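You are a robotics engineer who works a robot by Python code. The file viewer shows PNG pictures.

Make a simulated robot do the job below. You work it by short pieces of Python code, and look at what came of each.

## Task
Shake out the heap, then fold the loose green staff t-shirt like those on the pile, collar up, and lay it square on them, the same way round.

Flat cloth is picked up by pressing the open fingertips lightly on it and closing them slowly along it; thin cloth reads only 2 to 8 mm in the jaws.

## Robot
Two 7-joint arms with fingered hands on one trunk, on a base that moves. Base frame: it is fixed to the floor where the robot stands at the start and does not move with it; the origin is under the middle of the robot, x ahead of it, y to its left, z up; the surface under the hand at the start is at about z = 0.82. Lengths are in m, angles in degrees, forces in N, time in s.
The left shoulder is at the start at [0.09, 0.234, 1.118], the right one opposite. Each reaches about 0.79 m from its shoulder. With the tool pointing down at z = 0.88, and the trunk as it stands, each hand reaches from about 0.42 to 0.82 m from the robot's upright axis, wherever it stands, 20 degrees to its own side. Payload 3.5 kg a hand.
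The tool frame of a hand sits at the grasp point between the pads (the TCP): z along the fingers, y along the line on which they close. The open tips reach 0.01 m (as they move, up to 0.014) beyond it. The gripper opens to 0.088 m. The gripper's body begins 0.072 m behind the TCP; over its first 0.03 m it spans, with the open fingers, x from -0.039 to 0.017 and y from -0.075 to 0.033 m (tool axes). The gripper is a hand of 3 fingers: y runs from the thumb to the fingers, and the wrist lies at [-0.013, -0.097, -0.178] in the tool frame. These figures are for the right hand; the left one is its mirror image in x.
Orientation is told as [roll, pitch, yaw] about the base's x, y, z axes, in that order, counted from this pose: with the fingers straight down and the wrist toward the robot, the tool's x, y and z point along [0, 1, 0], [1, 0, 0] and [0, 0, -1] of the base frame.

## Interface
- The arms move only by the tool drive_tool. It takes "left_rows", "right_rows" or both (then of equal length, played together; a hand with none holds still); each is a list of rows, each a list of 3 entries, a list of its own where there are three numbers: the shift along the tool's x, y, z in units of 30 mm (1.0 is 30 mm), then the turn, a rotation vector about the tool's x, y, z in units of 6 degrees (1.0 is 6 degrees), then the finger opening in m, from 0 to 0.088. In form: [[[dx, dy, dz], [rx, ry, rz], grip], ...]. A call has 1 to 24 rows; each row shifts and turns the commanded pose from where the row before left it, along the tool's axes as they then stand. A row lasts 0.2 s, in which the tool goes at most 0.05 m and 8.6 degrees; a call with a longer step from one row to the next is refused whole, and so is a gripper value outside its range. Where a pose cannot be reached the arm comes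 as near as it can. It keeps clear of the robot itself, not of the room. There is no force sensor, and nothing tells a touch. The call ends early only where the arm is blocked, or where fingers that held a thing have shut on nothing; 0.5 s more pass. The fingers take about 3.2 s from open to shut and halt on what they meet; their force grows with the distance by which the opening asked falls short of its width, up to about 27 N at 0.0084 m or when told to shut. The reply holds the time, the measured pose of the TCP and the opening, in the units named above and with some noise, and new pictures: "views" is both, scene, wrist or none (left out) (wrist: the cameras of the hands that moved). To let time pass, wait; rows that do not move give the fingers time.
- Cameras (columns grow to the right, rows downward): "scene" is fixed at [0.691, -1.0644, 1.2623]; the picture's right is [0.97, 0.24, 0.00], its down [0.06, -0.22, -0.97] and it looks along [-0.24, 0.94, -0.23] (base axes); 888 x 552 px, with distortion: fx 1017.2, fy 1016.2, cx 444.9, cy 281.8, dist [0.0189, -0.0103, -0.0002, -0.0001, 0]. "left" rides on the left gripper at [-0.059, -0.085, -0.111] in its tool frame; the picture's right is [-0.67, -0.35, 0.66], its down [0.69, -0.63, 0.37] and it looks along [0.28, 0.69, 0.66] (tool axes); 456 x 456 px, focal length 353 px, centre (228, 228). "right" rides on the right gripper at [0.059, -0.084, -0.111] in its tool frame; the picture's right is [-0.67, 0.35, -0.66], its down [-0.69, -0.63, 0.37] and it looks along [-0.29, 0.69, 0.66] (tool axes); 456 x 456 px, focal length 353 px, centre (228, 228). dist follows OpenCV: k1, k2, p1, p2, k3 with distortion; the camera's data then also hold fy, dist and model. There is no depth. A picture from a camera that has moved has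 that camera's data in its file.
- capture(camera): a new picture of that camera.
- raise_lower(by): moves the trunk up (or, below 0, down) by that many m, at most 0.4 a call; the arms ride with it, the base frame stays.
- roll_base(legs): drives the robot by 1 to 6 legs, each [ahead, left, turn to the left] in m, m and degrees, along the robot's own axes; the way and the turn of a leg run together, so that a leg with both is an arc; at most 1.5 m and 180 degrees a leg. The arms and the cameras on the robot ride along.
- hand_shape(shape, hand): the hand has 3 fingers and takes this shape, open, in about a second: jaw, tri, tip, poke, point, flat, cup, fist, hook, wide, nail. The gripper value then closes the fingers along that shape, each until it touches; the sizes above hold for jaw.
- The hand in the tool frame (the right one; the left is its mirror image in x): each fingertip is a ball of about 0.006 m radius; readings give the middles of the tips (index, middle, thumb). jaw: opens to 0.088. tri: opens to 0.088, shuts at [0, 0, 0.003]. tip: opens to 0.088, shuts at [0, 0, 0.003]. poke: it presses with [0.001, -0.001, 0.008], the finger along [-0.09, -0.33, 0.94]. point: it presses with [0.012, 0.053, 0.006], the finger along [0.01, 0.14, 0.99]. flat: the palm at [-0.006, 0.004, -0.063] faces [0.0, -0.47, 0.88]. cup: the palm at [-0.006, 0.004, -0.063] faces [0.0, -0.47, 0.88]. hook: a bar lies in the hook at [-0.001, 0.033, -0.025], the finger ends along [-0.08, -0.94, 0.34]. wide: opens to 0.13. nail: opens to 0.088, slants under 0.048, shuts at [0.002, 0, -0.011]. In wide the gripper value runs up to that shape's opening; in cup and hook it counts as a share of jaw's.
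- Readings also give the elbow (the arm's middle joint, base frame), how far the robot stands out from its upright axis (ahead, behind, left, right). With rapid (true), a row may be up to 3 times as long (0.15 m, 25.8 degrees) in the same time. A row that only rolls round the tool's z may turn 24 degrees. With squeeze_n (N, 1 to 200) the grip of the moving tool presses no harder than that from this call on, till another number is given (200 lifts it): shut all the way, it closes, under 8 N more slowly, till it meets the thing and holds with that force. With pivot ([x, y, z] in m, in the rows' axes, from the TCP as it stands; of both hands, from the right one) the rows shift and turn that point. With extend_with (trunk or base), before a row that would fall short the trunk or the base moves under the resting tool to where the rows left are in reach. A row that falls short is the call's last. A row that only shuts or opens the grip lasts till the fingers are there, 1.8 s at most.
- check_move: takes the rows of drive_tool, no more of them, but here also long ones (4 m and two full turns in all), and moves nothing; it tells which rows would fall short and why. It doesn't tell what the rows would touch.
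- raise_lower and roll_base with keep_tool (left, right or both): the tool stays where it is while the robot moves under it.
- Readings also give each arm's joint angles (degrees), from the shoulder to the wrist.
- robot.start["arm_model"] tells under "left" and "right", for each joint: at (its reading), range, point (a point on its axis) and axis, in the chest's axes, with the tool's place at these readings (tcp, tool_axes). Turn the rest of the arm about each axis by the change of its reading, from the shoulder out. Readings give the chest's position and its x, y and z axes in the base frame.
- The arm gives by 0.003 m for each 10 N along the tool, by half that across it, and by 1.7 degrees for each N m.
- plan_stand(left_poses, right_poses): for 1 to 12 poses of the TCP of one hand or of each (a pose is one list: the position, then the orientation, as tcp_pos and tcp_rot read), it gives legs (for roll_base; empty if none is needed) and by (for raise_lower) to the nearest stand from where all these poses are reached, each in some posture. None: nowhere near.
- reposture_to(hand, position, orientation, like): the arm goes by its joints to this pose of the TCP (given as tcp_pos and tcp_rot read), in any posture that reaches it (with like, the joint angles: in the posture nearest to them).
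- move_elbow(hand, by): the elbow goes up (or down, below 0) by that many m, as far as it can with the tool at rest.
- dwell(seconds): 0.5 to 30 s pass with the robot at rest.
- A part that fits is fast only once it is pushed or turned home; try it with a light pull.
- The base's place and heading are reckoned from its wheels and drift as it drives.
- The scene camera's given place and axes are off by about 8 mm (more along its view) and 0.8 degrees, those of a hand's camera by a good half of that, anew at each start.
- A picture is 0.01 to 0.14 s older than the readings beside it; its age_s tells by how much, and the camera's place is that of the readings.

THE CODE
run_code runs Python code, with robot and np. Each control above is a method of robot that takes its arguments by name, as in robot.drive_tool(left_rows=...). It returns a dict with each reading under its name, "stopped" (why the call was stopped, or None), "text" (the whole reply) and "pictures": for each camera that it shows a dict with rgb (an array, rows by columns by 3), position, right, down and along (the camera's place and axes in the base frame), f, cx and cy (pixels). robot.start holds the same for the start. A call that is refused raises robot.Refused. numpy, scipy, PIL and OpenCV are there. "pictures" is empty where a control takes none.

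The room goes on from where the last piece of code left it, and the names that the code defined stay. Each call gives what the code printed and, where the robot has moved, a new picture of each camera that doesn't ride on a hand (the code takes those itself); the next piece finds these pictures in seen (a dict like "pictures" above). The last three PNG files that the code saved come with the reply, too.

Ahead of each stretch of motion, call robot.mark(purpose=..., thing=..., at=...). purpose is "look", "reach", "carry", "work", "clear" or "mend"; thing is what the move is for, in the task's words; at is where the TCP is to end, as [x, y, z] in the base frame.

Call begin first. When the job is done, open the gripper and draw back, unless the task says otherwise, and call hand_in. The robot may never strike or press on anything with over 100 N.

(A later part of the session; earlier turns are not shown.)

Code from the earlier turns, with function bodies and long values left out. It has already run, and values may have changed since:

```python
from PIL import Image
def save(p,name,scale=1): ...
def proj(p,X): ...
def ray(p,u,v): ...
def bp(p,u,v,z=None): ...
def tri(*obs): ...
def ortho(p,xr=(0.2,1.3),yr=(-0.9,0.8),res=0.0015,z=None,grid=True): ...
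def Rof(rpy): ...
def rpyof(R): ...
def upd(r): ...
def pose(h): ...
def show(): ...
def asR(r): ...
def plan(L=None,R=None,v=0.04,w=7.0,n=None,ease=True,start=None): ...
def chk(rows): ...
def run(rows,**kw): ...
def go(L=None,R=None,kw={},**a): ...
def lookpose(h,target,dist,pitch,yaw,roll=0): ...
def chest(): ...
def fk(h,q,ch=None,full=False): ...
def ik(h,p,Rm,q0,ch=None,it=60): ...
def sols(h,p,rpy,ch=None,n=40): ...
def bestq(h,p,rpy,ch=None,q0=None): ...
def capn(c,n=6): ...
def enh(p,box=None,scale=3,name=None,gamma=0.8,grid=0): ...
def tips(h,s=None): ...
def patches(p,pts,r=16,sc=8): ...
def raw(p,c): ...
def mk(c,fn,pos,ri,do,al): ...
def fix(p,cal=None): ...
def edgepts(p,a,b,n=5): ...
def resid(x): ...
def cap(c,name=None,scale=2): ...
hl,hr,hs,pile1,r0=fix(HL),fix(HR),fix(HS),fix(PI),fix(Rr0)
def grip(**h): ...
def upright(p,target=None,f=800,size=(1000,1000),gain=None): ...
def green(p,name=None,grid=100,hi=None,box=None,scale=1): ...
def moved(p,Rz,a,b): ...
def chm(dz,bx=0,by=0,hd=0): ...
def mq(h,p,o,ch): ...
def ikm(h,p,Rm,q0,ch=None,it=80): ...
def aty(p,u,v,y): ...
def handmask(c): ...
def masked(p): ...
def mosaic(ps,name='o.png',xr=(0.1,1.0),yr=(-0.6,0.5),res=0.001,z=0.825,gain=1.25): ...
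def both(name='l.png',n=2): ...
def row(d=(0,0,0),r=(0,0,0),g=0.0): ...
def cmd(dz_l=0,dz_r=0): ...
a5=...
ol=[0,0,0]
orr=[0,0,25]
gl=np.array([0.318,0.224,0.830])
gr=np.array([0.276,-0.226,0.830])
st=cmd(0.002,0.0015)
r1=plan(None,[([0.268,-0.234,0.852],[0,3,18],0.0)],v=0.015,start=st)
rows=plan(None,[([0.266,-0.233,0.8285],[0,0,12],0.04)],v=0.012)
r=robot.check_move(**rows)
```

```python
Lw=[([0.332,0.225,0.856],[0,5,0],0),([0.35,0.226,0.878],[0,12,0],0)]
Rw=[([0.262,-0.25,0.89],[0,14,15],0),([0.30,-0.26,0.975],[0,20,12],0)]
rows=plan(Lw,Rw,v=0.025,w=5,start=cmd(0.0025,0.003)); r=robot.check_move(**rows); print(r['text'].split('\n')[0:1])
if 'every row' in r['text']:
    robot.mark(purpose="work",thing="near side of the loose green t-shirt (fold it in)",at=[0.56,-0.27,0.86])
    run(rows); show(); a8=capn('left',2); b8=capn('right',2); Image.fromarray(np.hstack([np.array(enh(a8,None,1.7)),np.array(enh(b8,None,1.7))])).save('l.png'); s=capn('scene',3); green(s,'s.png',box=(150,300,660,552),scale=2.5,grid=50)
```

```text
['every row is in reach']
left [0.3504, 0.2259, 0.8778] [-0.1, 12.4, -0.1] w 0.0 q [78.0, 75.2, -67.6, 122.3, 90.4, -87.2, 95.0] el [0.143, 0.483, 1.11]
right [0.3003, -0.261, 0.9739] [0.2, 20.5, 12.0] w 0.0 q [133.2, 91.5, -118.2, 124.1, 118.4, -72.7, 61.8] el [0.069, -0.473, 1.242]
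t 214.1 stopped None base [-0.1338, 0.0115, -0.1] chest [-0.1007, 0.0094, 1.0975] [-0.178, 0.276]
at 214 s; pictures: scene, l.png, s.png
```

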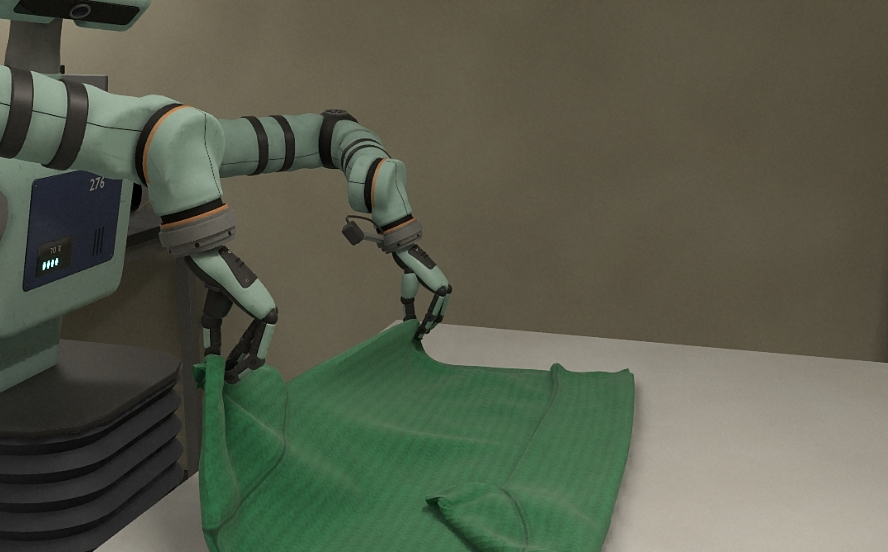

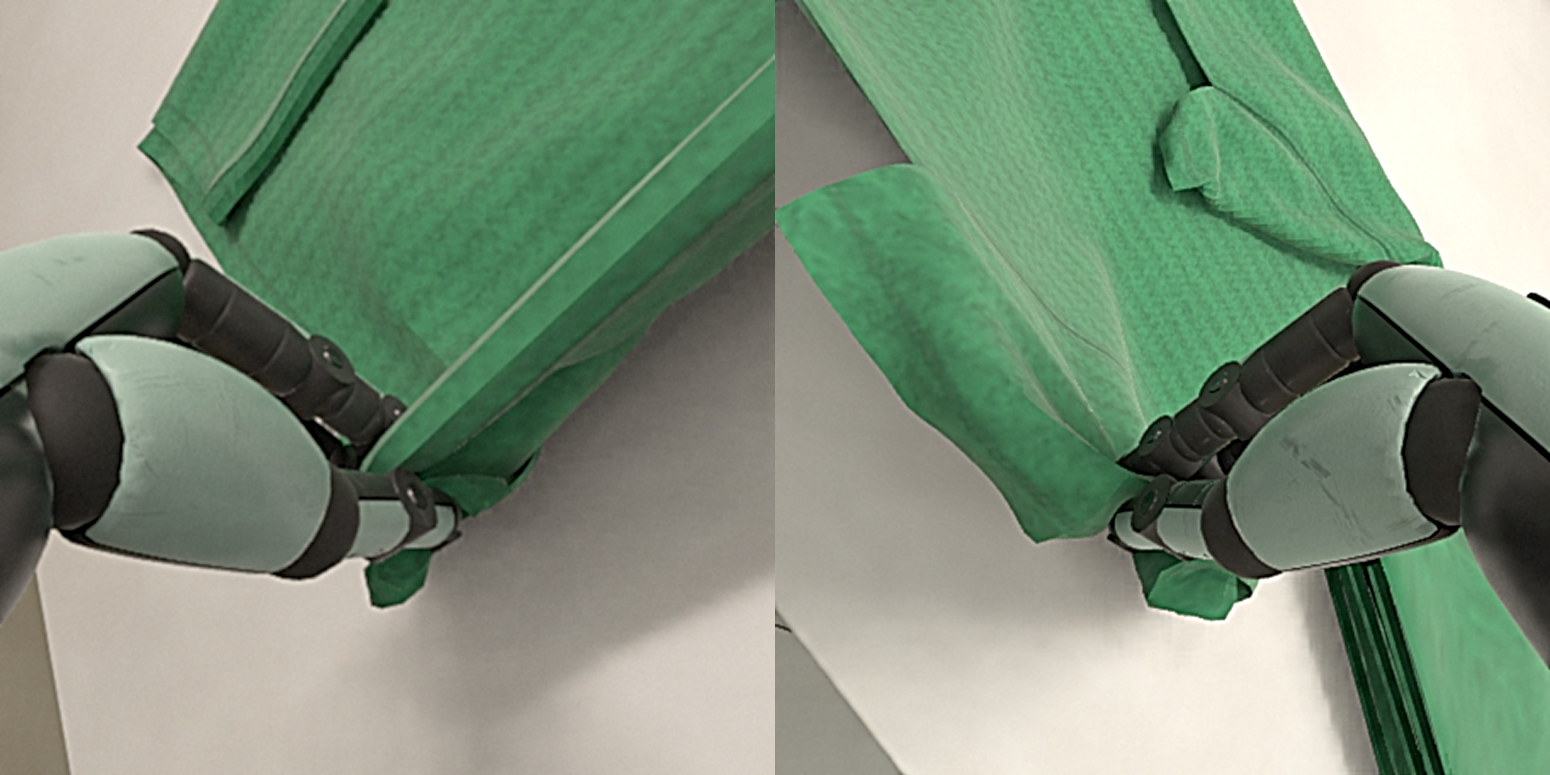

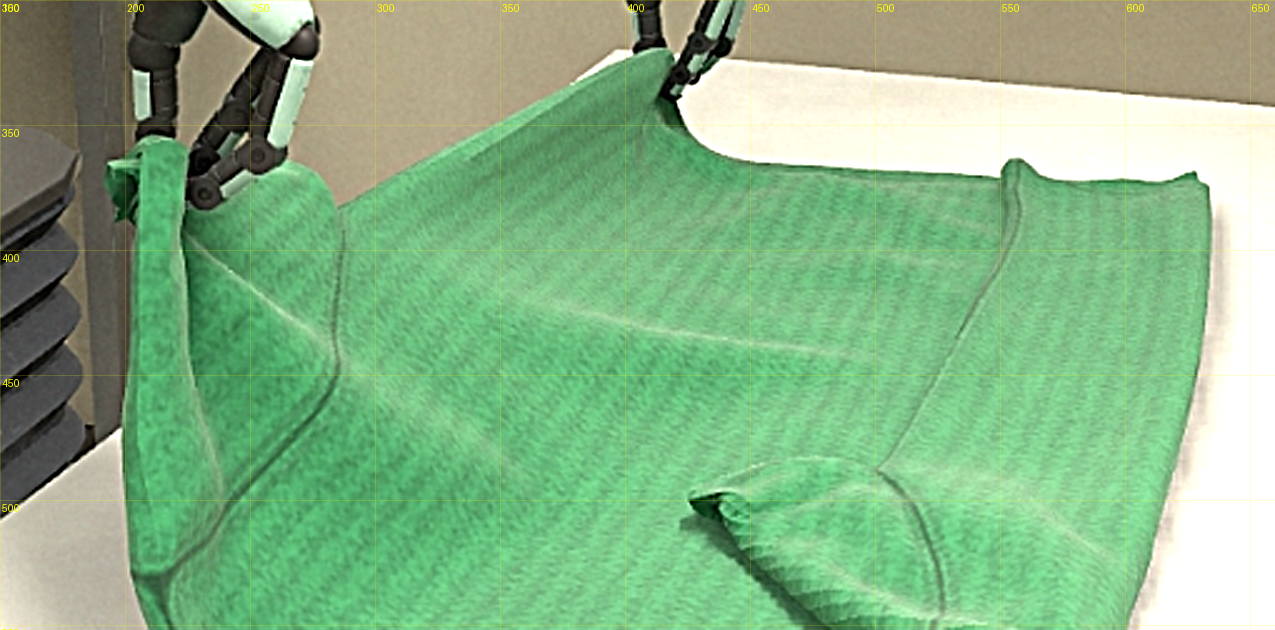

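```python
Lw=[([0.385,0.227,0.883],[0,20,0],0),([0.415,0.228,0.873],[0,28,0],0),([0.436,0.228,0.854],[0,35,0],0)]
Rw=[([0.38,-0.263,0.975],[0,22,8],0),([0.465,-0.265,0.935],[0,24,4],0),([0.52,-0.266,0.872],[0,25,0],0)]
rows=plan(Lw,Rw,v=0.025,w=5); r=robot.check_move(**rows); print(r['text'].split('\n')[0:1])
if 'every row' in r['text']:
    run(rows); show(); a8=capn('left',2); b8=capn('right',2); Image.fromarray(np.hstack([np.array(enh(a8,None,1.7)),np.array(enh(b8,None,1.7))])).save('l.png'); s=capn('scene',3); mosaic([s],'o.png',z=0.83)
```

```text
['every row is in reach']
left [0.4358, 0.2285, 0.8538] [0.4, 34.7, 0.4] w 0.0 q [85.2, 54.3, -71.8, 76.3, 117.2, -99.2, 70.7] el [0.216, 0.4, 1.088]
right [0.5206, -0.2669, 0.8727] [-0.1, 25.0, 0.0] w 0.0 q [106.0, 49.6, -113.0, 53.8, 137.1, -69.3, 38.1] el [0.234, -0.338, 1.159]
t 217.1 stopped None base [-0.1338, 0.0115, -0.1] chest [-0.1001, 0.0096, 1.0987] [-0.178, 0.276]
at 219 s; pictures: scene, l.png, o.png
```

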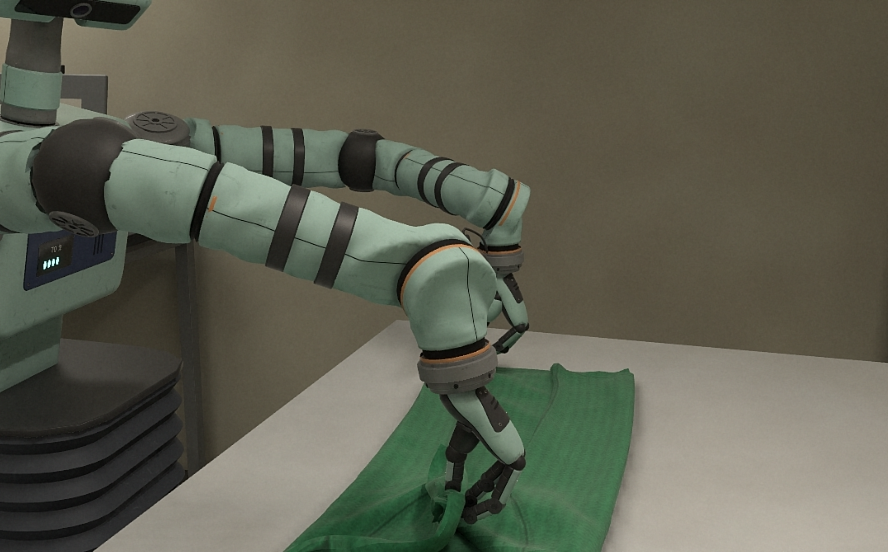

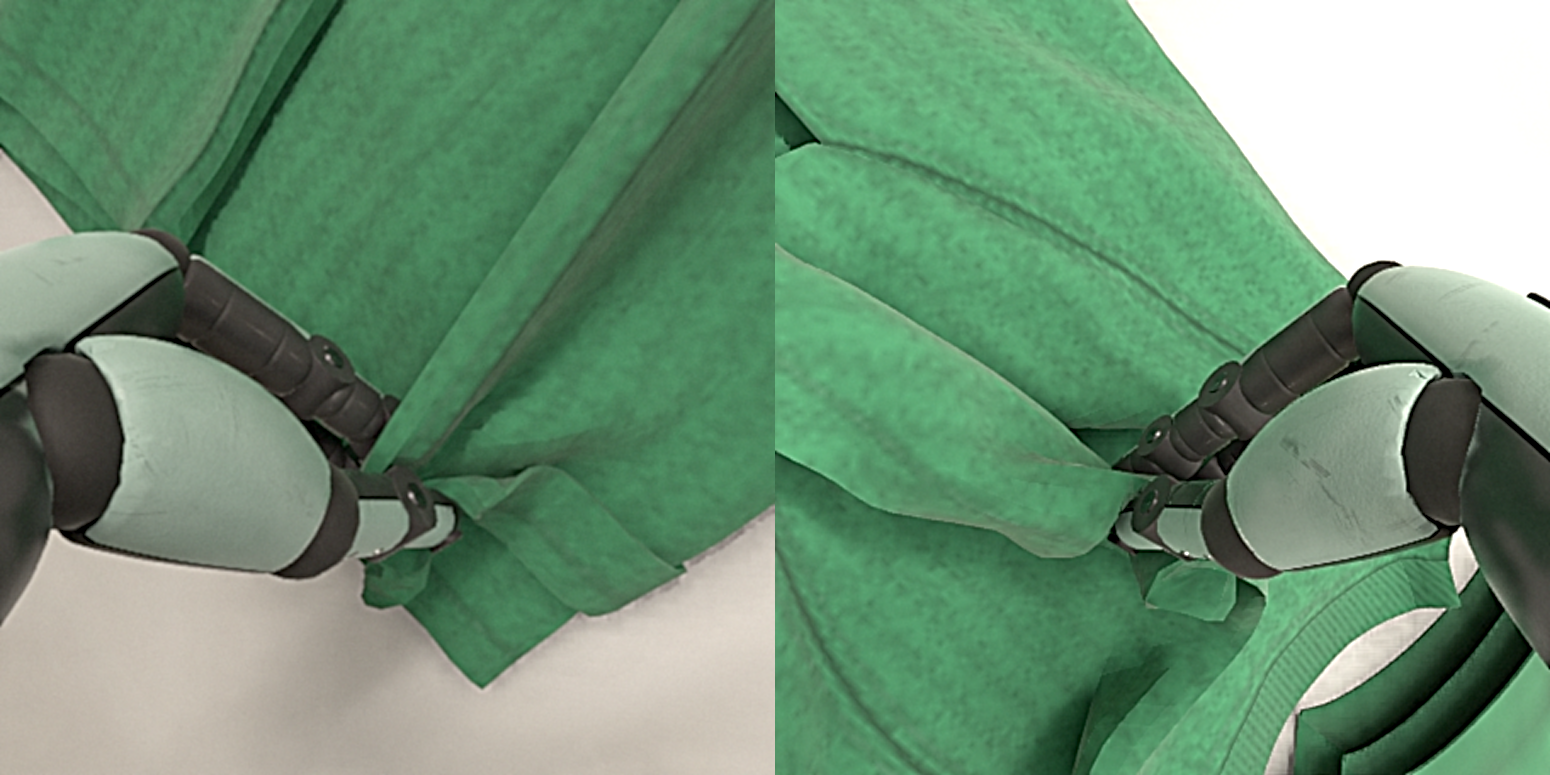

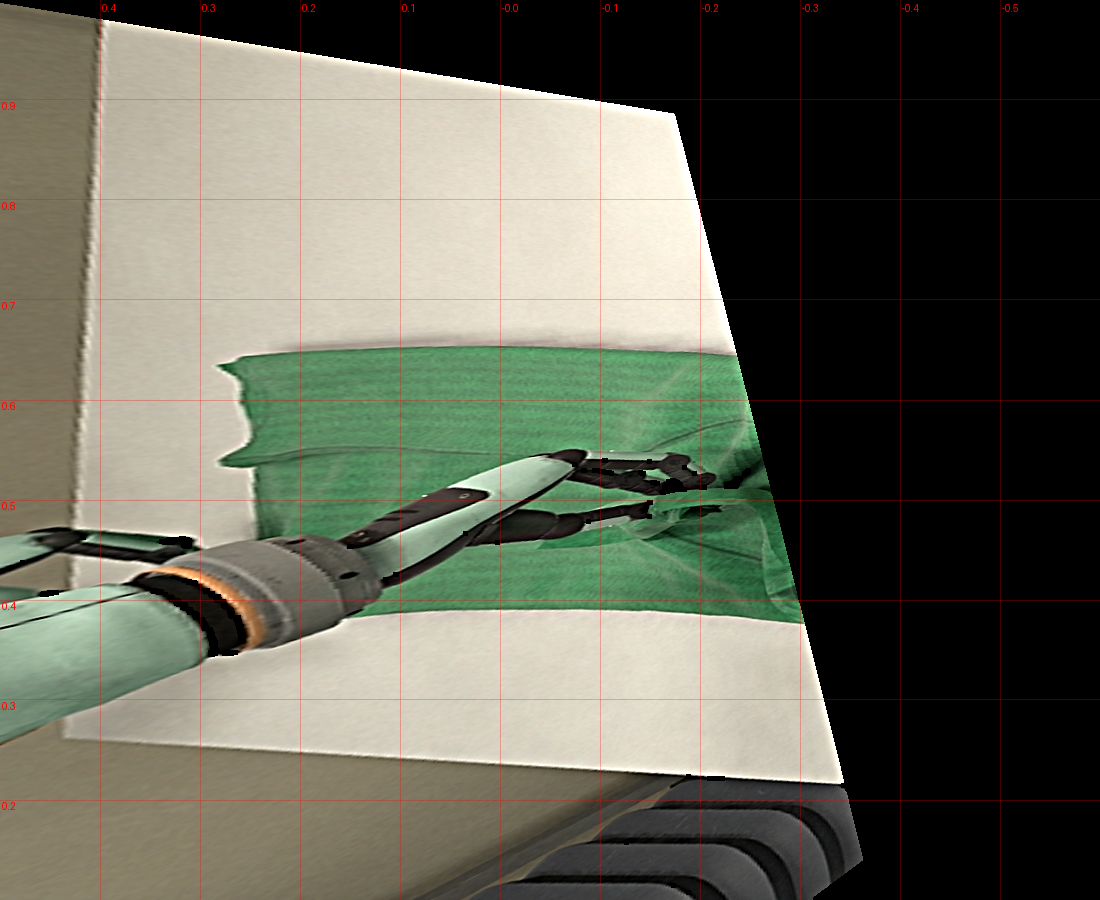

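```python
for uv in[(284,405),(340,360),(400,335),(455,298)]: print(bp(a8,*uv,0.827))
print('tuck',bp(a8,400,335,0.84),bp(a8,355,362,0.84))
mosaic([b8,a8],'o.png',xr=(0.3,0.7),yr=(-0.5,0.35),res=0.0007,z=0.83)
```

```text
[0.388 0.259 0.827]
[0.389 0.225 0.827]
[0.383 0.2   0.827]
[0.382 0.175 0.827]
tuck [0.387 0.198 0.84 ] [0.389 0.217 0.84 ]
at 219 s; pictures: o.png
```

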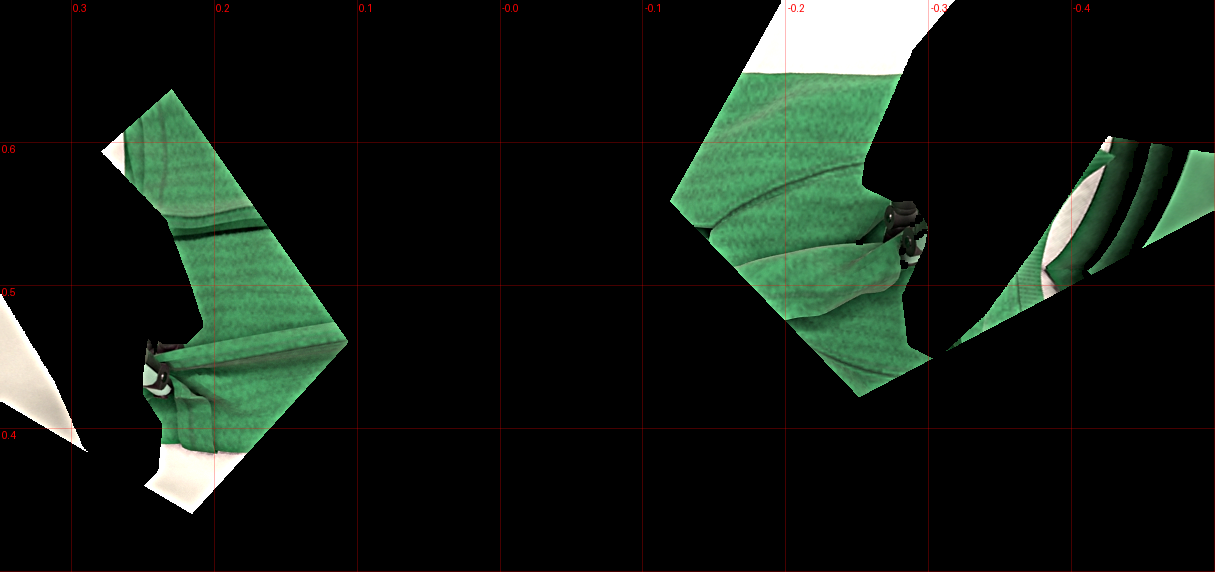

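```python
Lw=[([0.465,0.228,0.868],[0,33,0],0.03),([0.49,0.24,0.95],[0,22,-20],0.04),([0.50,0.22,1.12],[0,15,-55],0.05)]
Rw=[([0.545,-0.266,0.888],[0,20,0],0.03),([0.54,-0.28,0.97],[0,15,20],0.04),([0.47,-0.33,1.15],[0,20,55],0.05)]
rows=plan(Lw,Rw,v=0.035,w=7); r=robot.check_move(**rows); print(r['text'].split('\n')[0:1])
if 'every row' in r['text']:
    robot.mark(purpose="clear",thing="near side of the loose green t-shirt",at=[0.47,-0.33,1.15])
    grip(left=0.03,right=0.03); run(rows); show(); a9=capn('left',4); b9=capn('right',4); s=capn('scene',3)
    mosaic([b9,a9,s],'o.png',z=0.83,xr=(0.25,0.8),yr=(-0.55,0.35),res=0.0007); mosaic([a9],'l.png',z=0.83,xr=(0.25,0.8),yr=(-0.55,0.35),res=0.0007)
```

```text
['every row is in reach']
left [0.5019, 0.2199, 1.1199] [-0.1, 14.9, -55.0] w 0.0477 q [107.7, 48.1, -52.8, 47.1, 135.7, -121.2, 13.4] el [0.233, 0.341, 1.192]
right [0.4691, -0.3283, 1.1506] [0.0, 20.1, 54.8] w 0.0483 q [116.9, 60.3, -74.9, 40.9, 154.4, -128.0, 2.6] el [0.195, -0.366, 1.234]
t 224.2 stopped None base [-0.1338, 0.0115, -0.1] chest [-0.0993, 0.0092, 1.0978] [-0.178, 0.276]
at 224 s; pictures: scene, o.png, l.png
```

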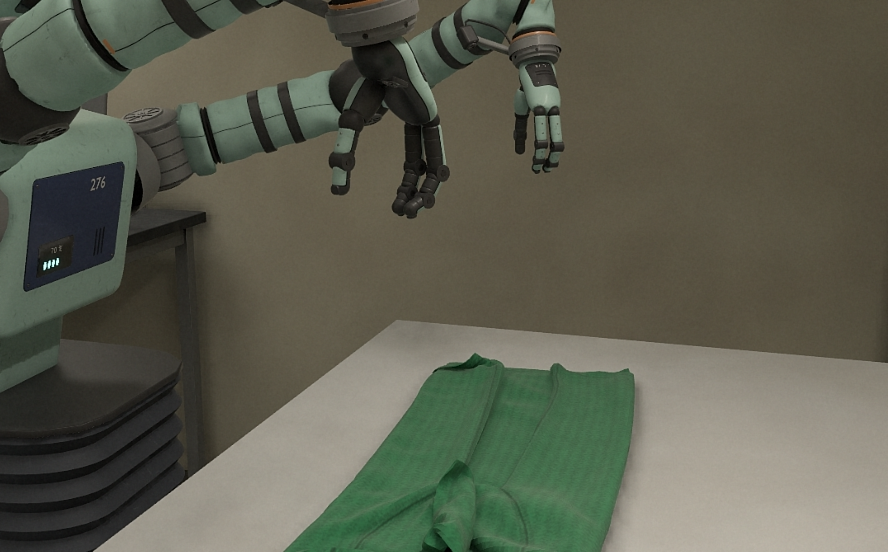

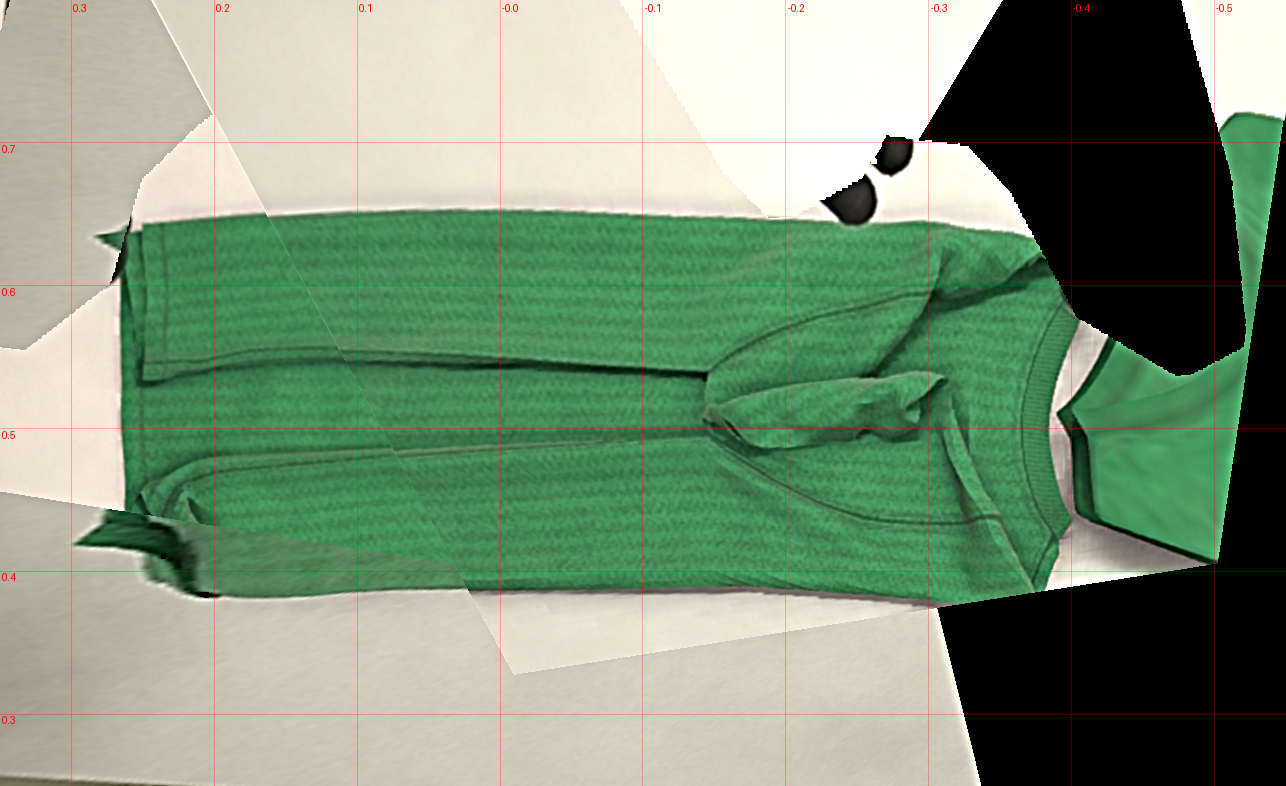

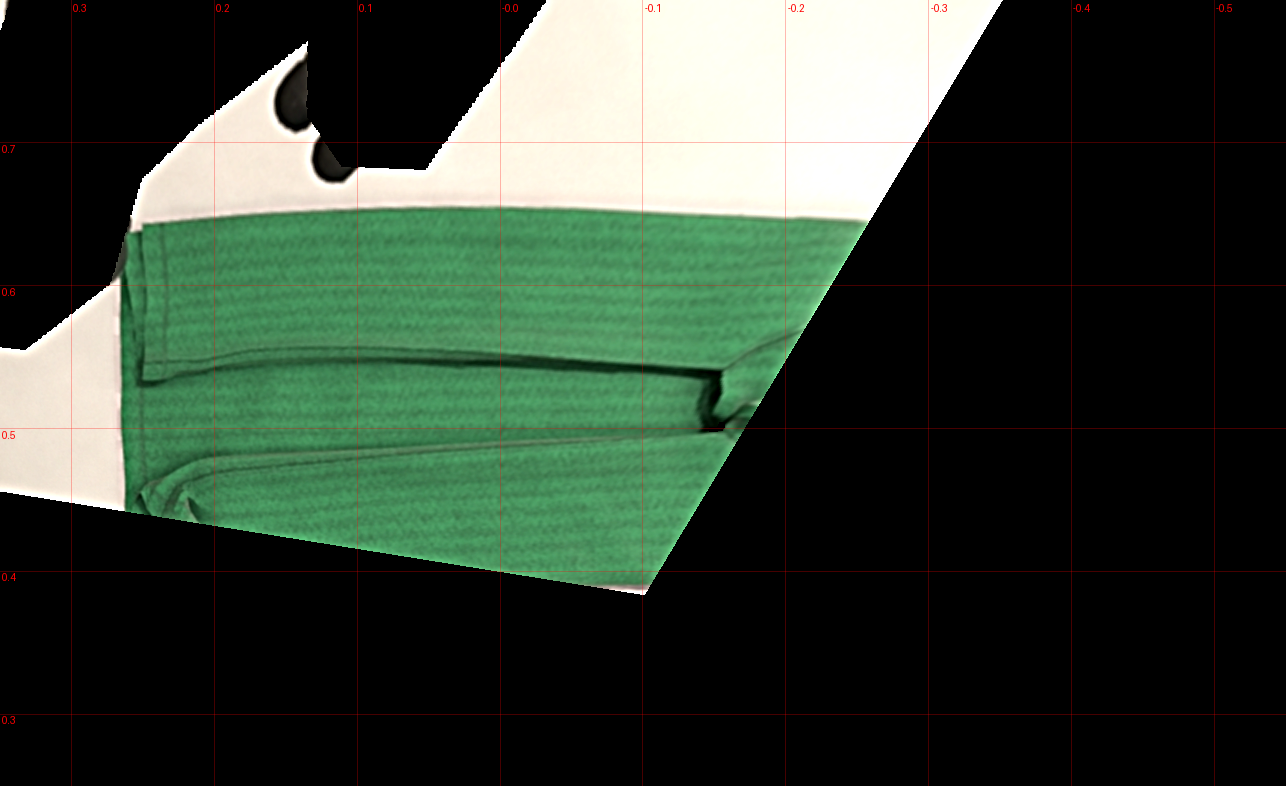

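```python
s=capn('scene',8); b9=capn('right',8)
green(s,'s.png',grid=20,box=(340,440,560,552),scale=6)
c=proj(b9,[0.51,-0.23,0.84]); print(c)
green(b9,'r.png',grid=20,box=(int(c[0])-90,int(c[1])-90,int(c[0])+90,int(c[1])+90),scale=6)
```

```text
[135.738 210.081]
at 224 s; pictures: s.png, r.png
```

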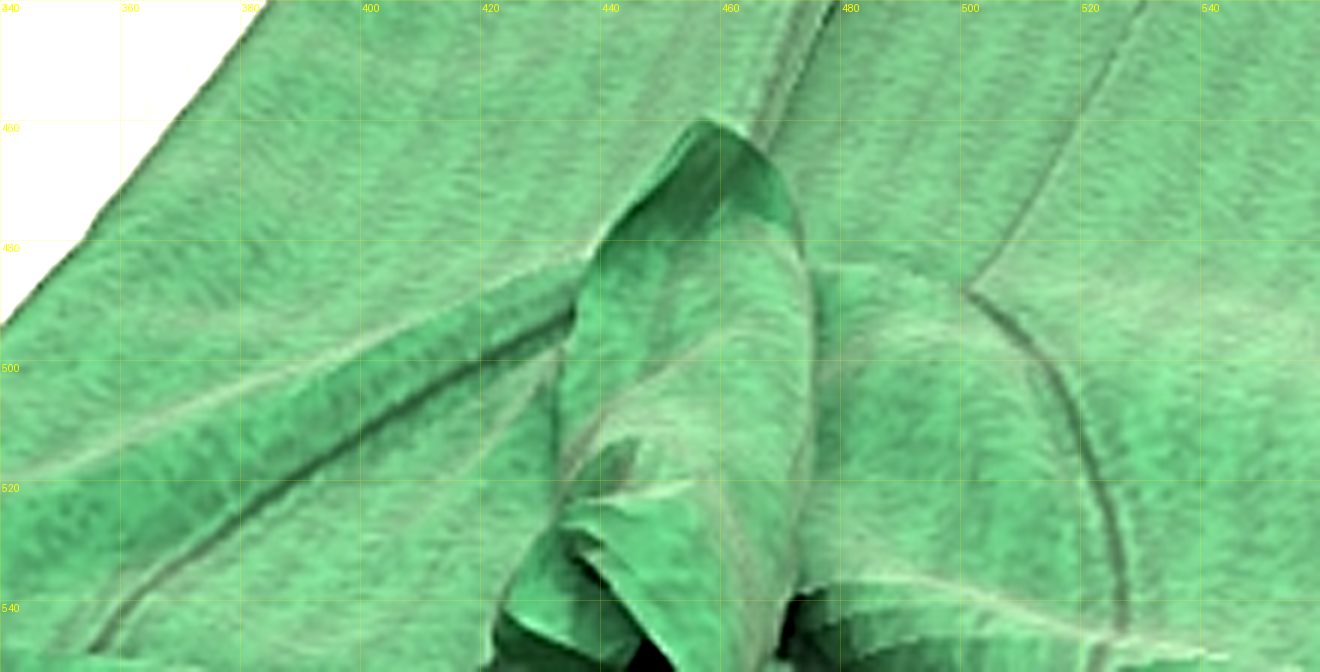

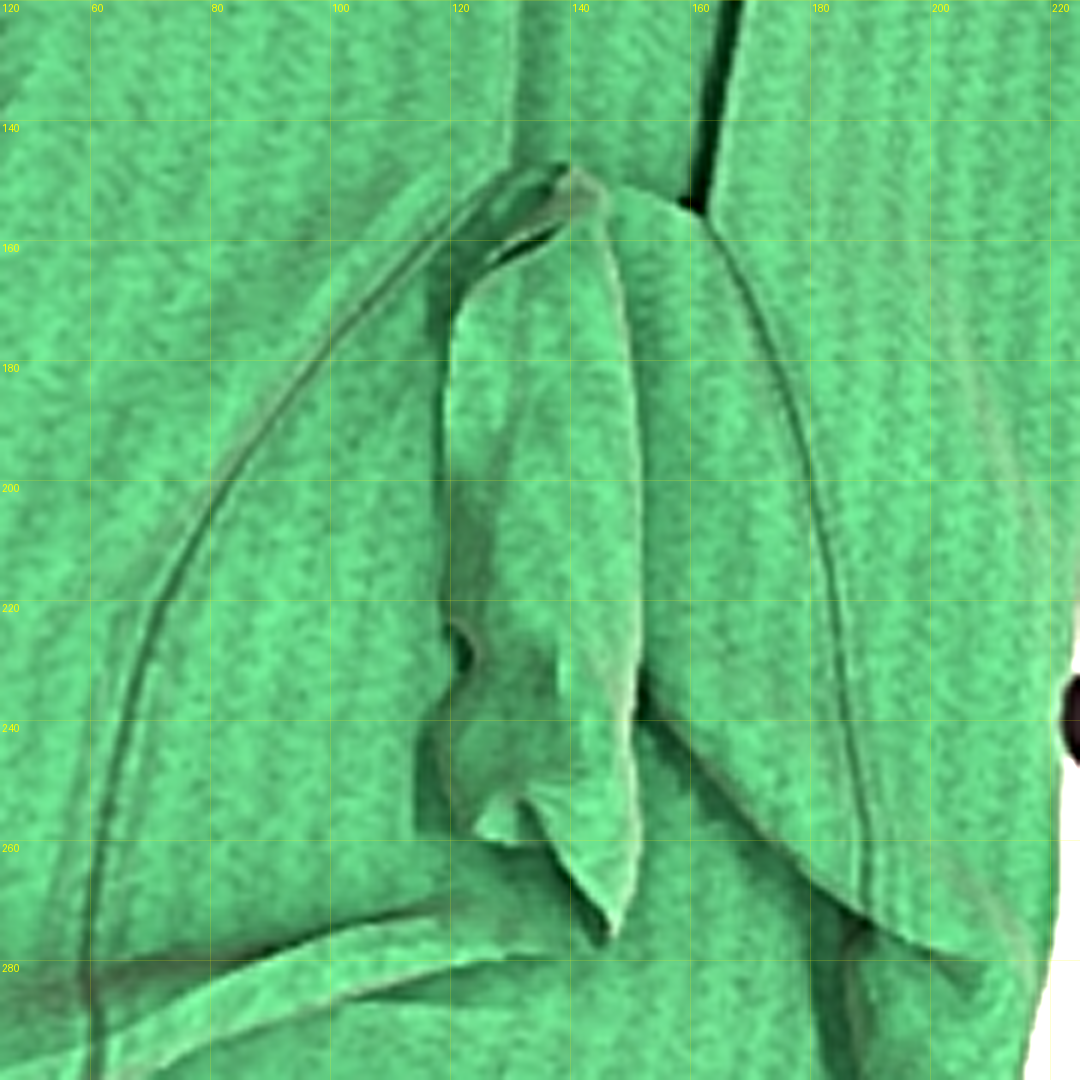

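```python
print('tip',tri((b9,140,149),(s,458,460)))
print('notch',tri((b9,131,253),(s,435,531)))
print('far armpit',tri((b9,162,155),(s,501,488)))
print('far sleeve fold',tri((b9,151,232),(s,473,539)))
print('mid',tri((b9,123,227),(s,445,514)))
# pile
a5p=a5
im=[np.array(ortho(masked(p),xr=(0.28,0.76),yr=(-0.85,-0.35),res=0.0008,z=0.88)) for p in(pile1,hr,r0)]
Image.fromarray(np.hstack(im)).save('o.png')
```

```text
tip (array([ 0.499, -0.159,  0.867]), [0.00036519763898589495, 0.00036519763898575547])
notch (array([ 0.507, -0.286,  0.856]), [0.0008000044266239682, 0.0008000044266240068])
far armpit (array([ 0.539, -0.146,  0.836]), [0.0007946336363977488, 0.0007946336363976654])
far sleeve fold (array([ 0.534, -0.254,  0.836]), [0.000141146833853975, 0.0001411468338542716])
mid (array([ 0.501, -0.253,  0.853]), [0.007624471496121126, 0.007624471496121071])
at 224 s; pictures: o.png
```

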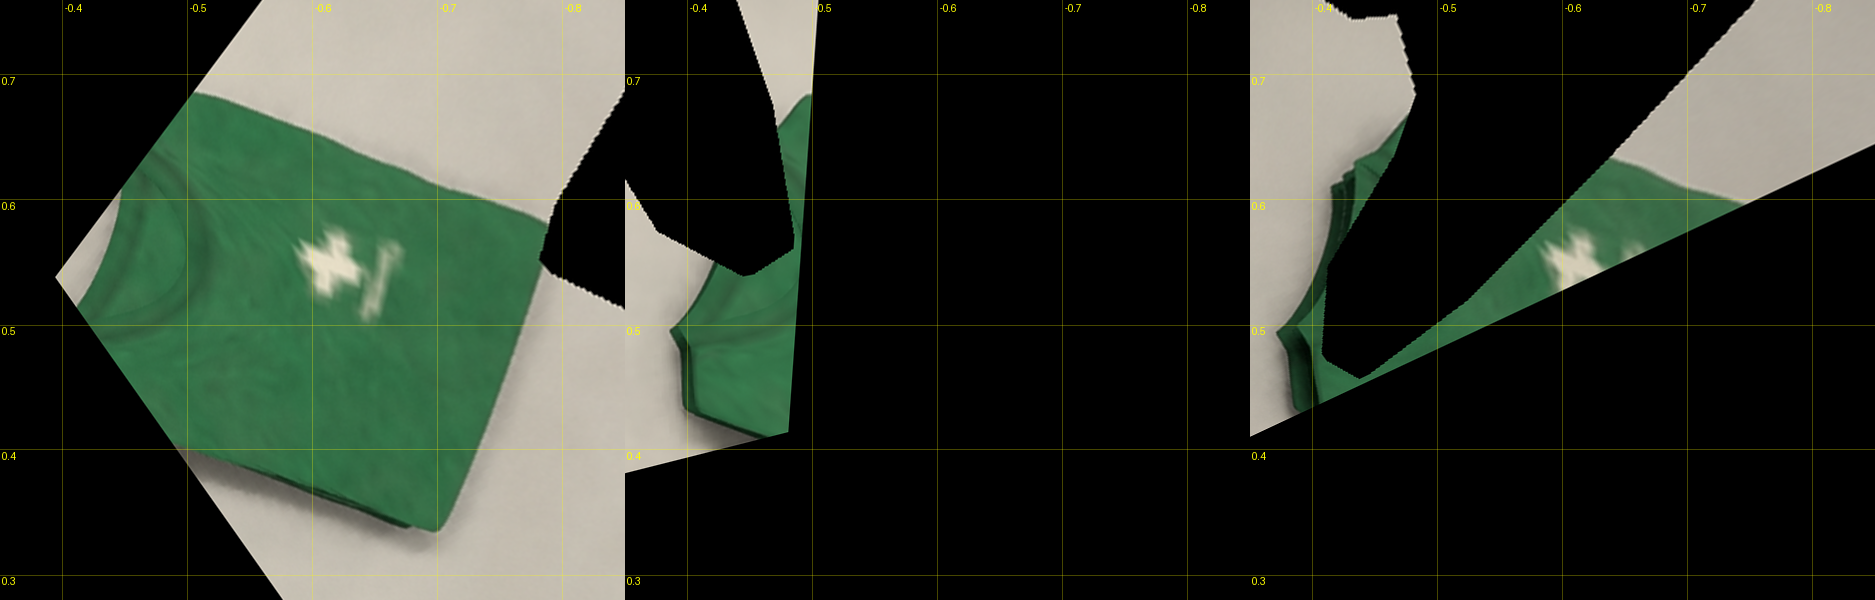

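```python
for a,b in[((119,180),(435,490)),((119,200),(433,503)),((118.5,218),(433,516))]: print(tri((b9,*a),(s,*b)))
g=np.array([0.502,-0.218,0.853]); o=[0,-22,0]
rows=plan(None,[(g+[-0.008,0,0.05],o,0.042)],v=0.035); r=robot.check_move(**rows); print(r['text'].split('\n')[0:1])
if 'every row' in r['text']:
    robot.mark(purpose="work",thing="near sleeve of the loose green t-shirt (lay its end flat)",at=g.tolist())
    run(rows); show(); b10=capn('right',4); green(b10,'r.png',grid=20,box=(0,150,300,456),scale=3.5); print(proj(b10,np.array([[0.487,-0.218,0.85],[0.487,-0.19,0.85],[0.499,-0.159,0.867]])))
```

```text
(array([ 0.484, -0.198,  0.85 ]), [0.0015789485745324517, 0.0015789485745324274])
(array([ 0.488, -0.222,  0.849]), [0.0020372835947038703, 0.0020372835947037307])
(array([ 0.492, -0.243,  0.846]), [0.0034375982575447013, 0.0034375982575448162])
['every row is in reach']
left [0.5012, 0.2205, 1.1197] [-0.1, 14.9, -55.0] w 0.0477 q [107.6, 48.2, -52.8, 47.3, 135.7, -121.2, 13.5] el [0.232, 0.342, 1.192]
right [0.4953, -0.2189, 0.9017] [0.1, -22.0, -0.2] w 0.0416 q [76.2, 69.9, -71.2, 110.0, 42.8, -66.4, 100.3] el [0.158, -0.451, 1.089]
t 227.4 stopped None base [-0.1338, 0.0115, -0.1] chest [-0.0997, 0.0092, 1.0978] [-0.178, 0.276]
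[[132.768 365.385]
 [ 83.399 327.44 ]
 [ 61.627 241.829]]
at 227 s; pictures: scene, r.png
```

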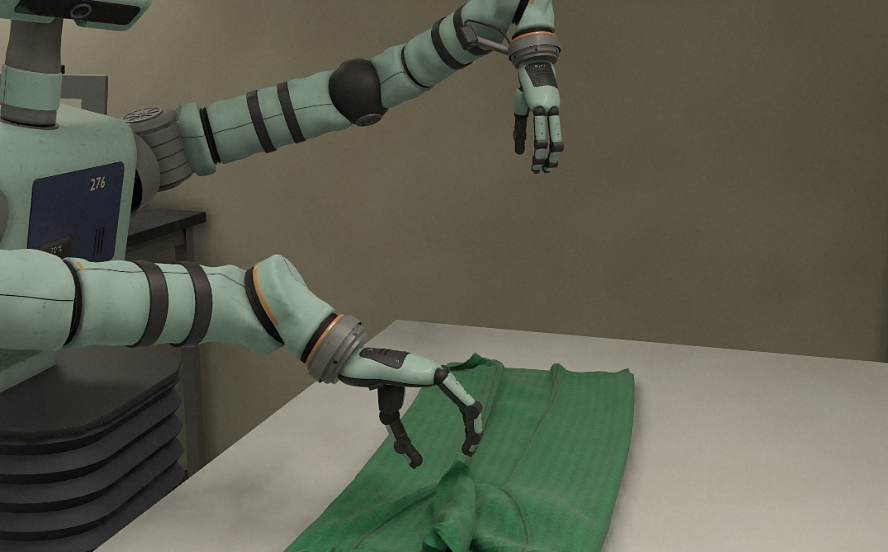

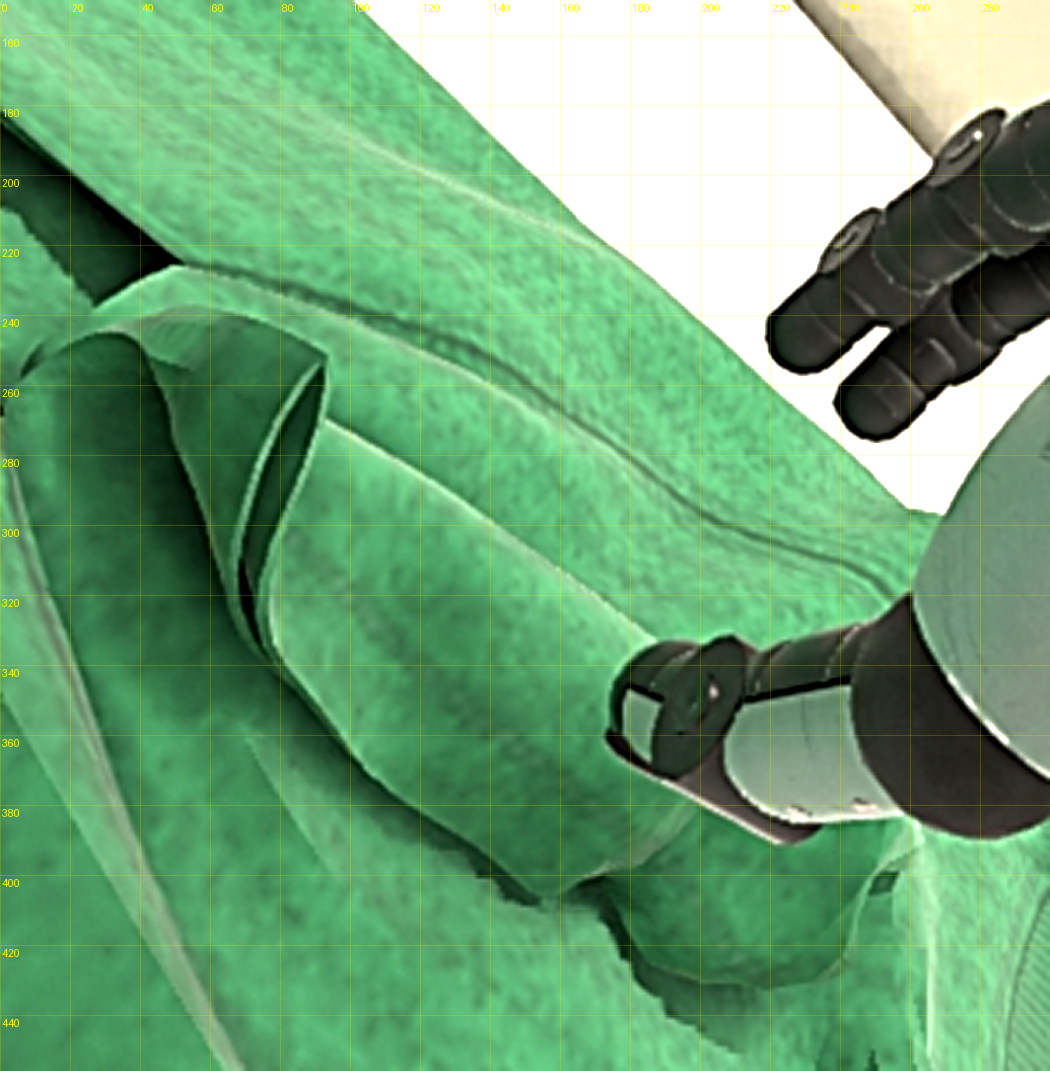

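```python
for a,b in[((140,149),(92,252)),((121,172),(74,333)),((119,200),(113,376)),((119,222),(155,406)),((110,163),(20,330)),((162,155),(52,225))]: print(tri((b9,*a),(b10,*b)))
```

```text
(array([ 0.495, -0.167,  0.879]), [0.003326808734921075, 0.0033268087349211245])
(array([ 0.484, -0.188,  0.849]), [0.0006123013791516112, 0.0006123013791515563])
(array([ 0.49 , -0.219,  0.833]), [0.0006750263331197735, 0.0006750263331196469])
(array([ 0.493, -0.247,  0.831]), [0.00012481677031678126, 0.00012481677031684677])
(array([ 0.473, -0.174,  0.841]), [0.0031778982465382227, 0.0031778982465381768])
(array([ 0.536, -0.149,  0.84 ]), [0.000660690269168902, 0.000660690269168874])
at 227 s; pictures: none, as the robot has not moved
```

```python
g=np.array([0.502,-0.21,0.8525]); o=[0,-14,0]
go(None,[(g,o,0.04)],v=0.02); grip(right=0.0); show(); save(cap('right'),'l.png',2)
go(None,[([0.522,-0.21,0.876],[0,-5,0],0)],v=0.015); show(); b10=capn('right',2); green(b10,'r.png',grid=40,scale=2)
```

```text
left [0.5012, 0.2206, 1.1197] [-0.1, 14.9, -55.0] w 0.0477 q [107.6, 48.2, -52.8, 47.4, 135.7, -121.2, 13.5] el [0.232, 0.342, 1.192]
right [0.5017, -0.2098, 0.8532] [-0.1, -14.4, 0.0] w 0.0 q [77.1, 64.4, -75.2, 102.1, 48.2, -63.7, 95.8] el [0.177, -0.432, 1.076]
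t 231.1 stopped None base [-0.1338, 0.0115, -0.1] chest [-0.0996, 0.0093, 1.0978] [-0.178, 0.276]
left [0.5012, 0.2207, 1.1197] [-0.1, 14.9, -55.0] w 0.0477 q [107.6, 48.3, -52.8, 47.4, 135.8, -121.2, 13.5] el [0.232, 0.343, 1.192]
right [0.522, -0.2103, 0.8767] [-0.2, -4.8, 0.1] w 0.0 q [85.1, 61.6, -76.4, 91.3, 70.1, -64.6, 80.4] el [0.196, -0.412, 1.1]
t 233.2 stopped None base [-0.1338, 0.0115, -0.1] chest [-0.0994, 0.0094, 1.0978] [-0.178, 0.276]
at 234 s; pictures: scene, l.png, r.png
```

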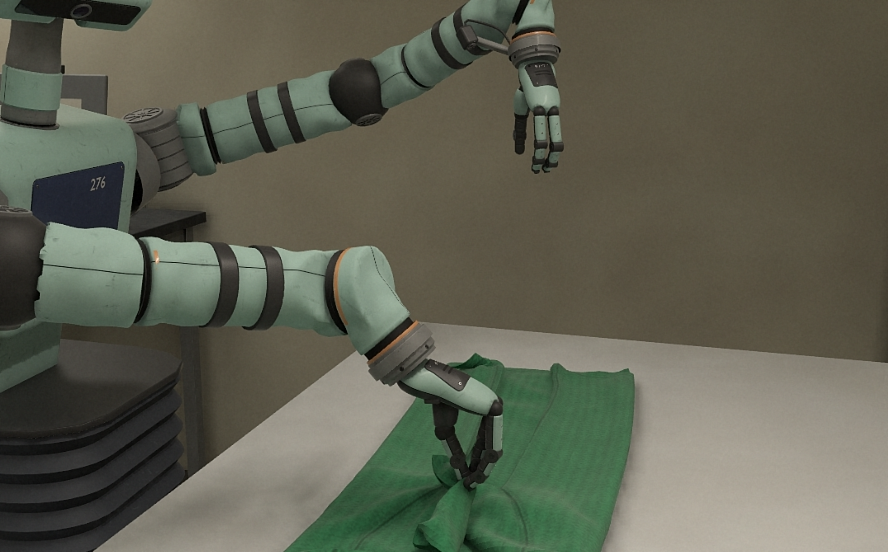

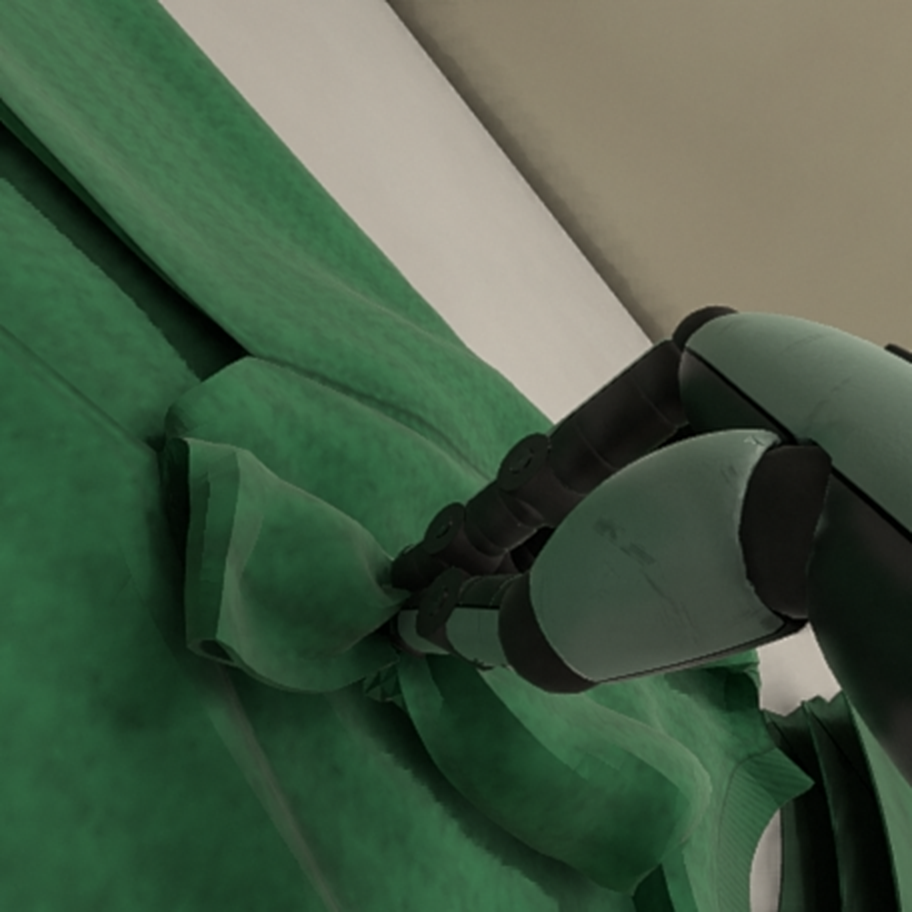

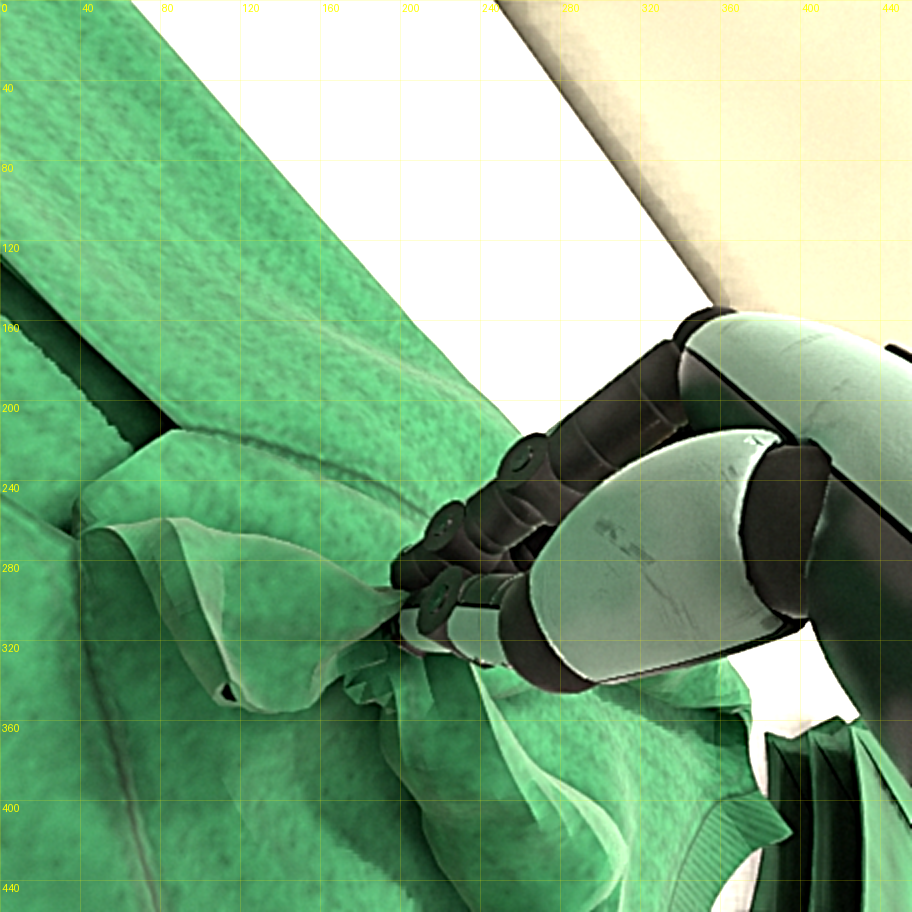

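```python
go(None,[([0.545,-0.21,0.876],[0,8,0],0),([0.562,-0.21,0.864],[0,15,0],0)],v=0.015); show()
s=capn('scene',2); save(s,'s.png',1)
print([bp(s,*uv,0.83) for uv in[(284,551),(350,485)]])
grip(right=0.025)
rows=plan(None,[([0.60,-0.21,0.866],[0,8,0],0.025),([0.60,-0.2,0.93],[0,5,15],0.03)],v=0.02); r=robot.check_move(**rows); print(r['text'].split('\n')[0:1])
if 'every row' in r['text']:
    run(rows); show(); a=capn('left',3); mosaic([a],'o.png',z=0.83,xr=(0.25,0.8),yr=(-0.55,0.35),res=0.0007)
```

```text
left [0.5014, 0.2211, 1.1196] [-0.2, 14.8, -55.0] w 0.0477 q [107.5, 48.3, -52.8, 47.5, 135.8, -121.2, 13.6] el [0.232, 0.343, 1.192]
right [0.563, -0.2093, 0.8627] [0.2, 14.9, 0.2] w 0.0 q [91.0, 43.5, -75.9, 51.6, 102.4, -75.7, 50.9] el [0.243, -0.325, 1.092]
t 237.0 stopped None base [-0.1338, 0.0115, -0.1] chest [-0.0992, 0.0097, 1.0981] [-0.178, 0.276]
[array([ 0.377, -0.305,  0.83 ]), array([ 0.39 , -0.164,  0.83 ])]
['every row is in reach']
left [0.5014, 0.2208, 1.1195] [-0.2, 14.9, -55.0] w 0.0477 q [107.5, 48.3, -52.8, 47.6, 135.8, -121.2, 13.6] el [0.232, 0.343, 1.192]
right [0.6007, -0.1997, 0.9303] [0.0, 5.1, 14.7] w 0.0304 q [94.0, 42.7, -68.2, 46.1, 102.6, -71.3, 29.1] el [0.246, -0.317, 1.11]
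t 240.6 stopped None base [-0.1338, 0.0115, -0.1] chest [-0.0991, 0.0096, 1.0981] [-0.178, 0.276]
at 241 s; pictures: scene, s.png, o.png
```

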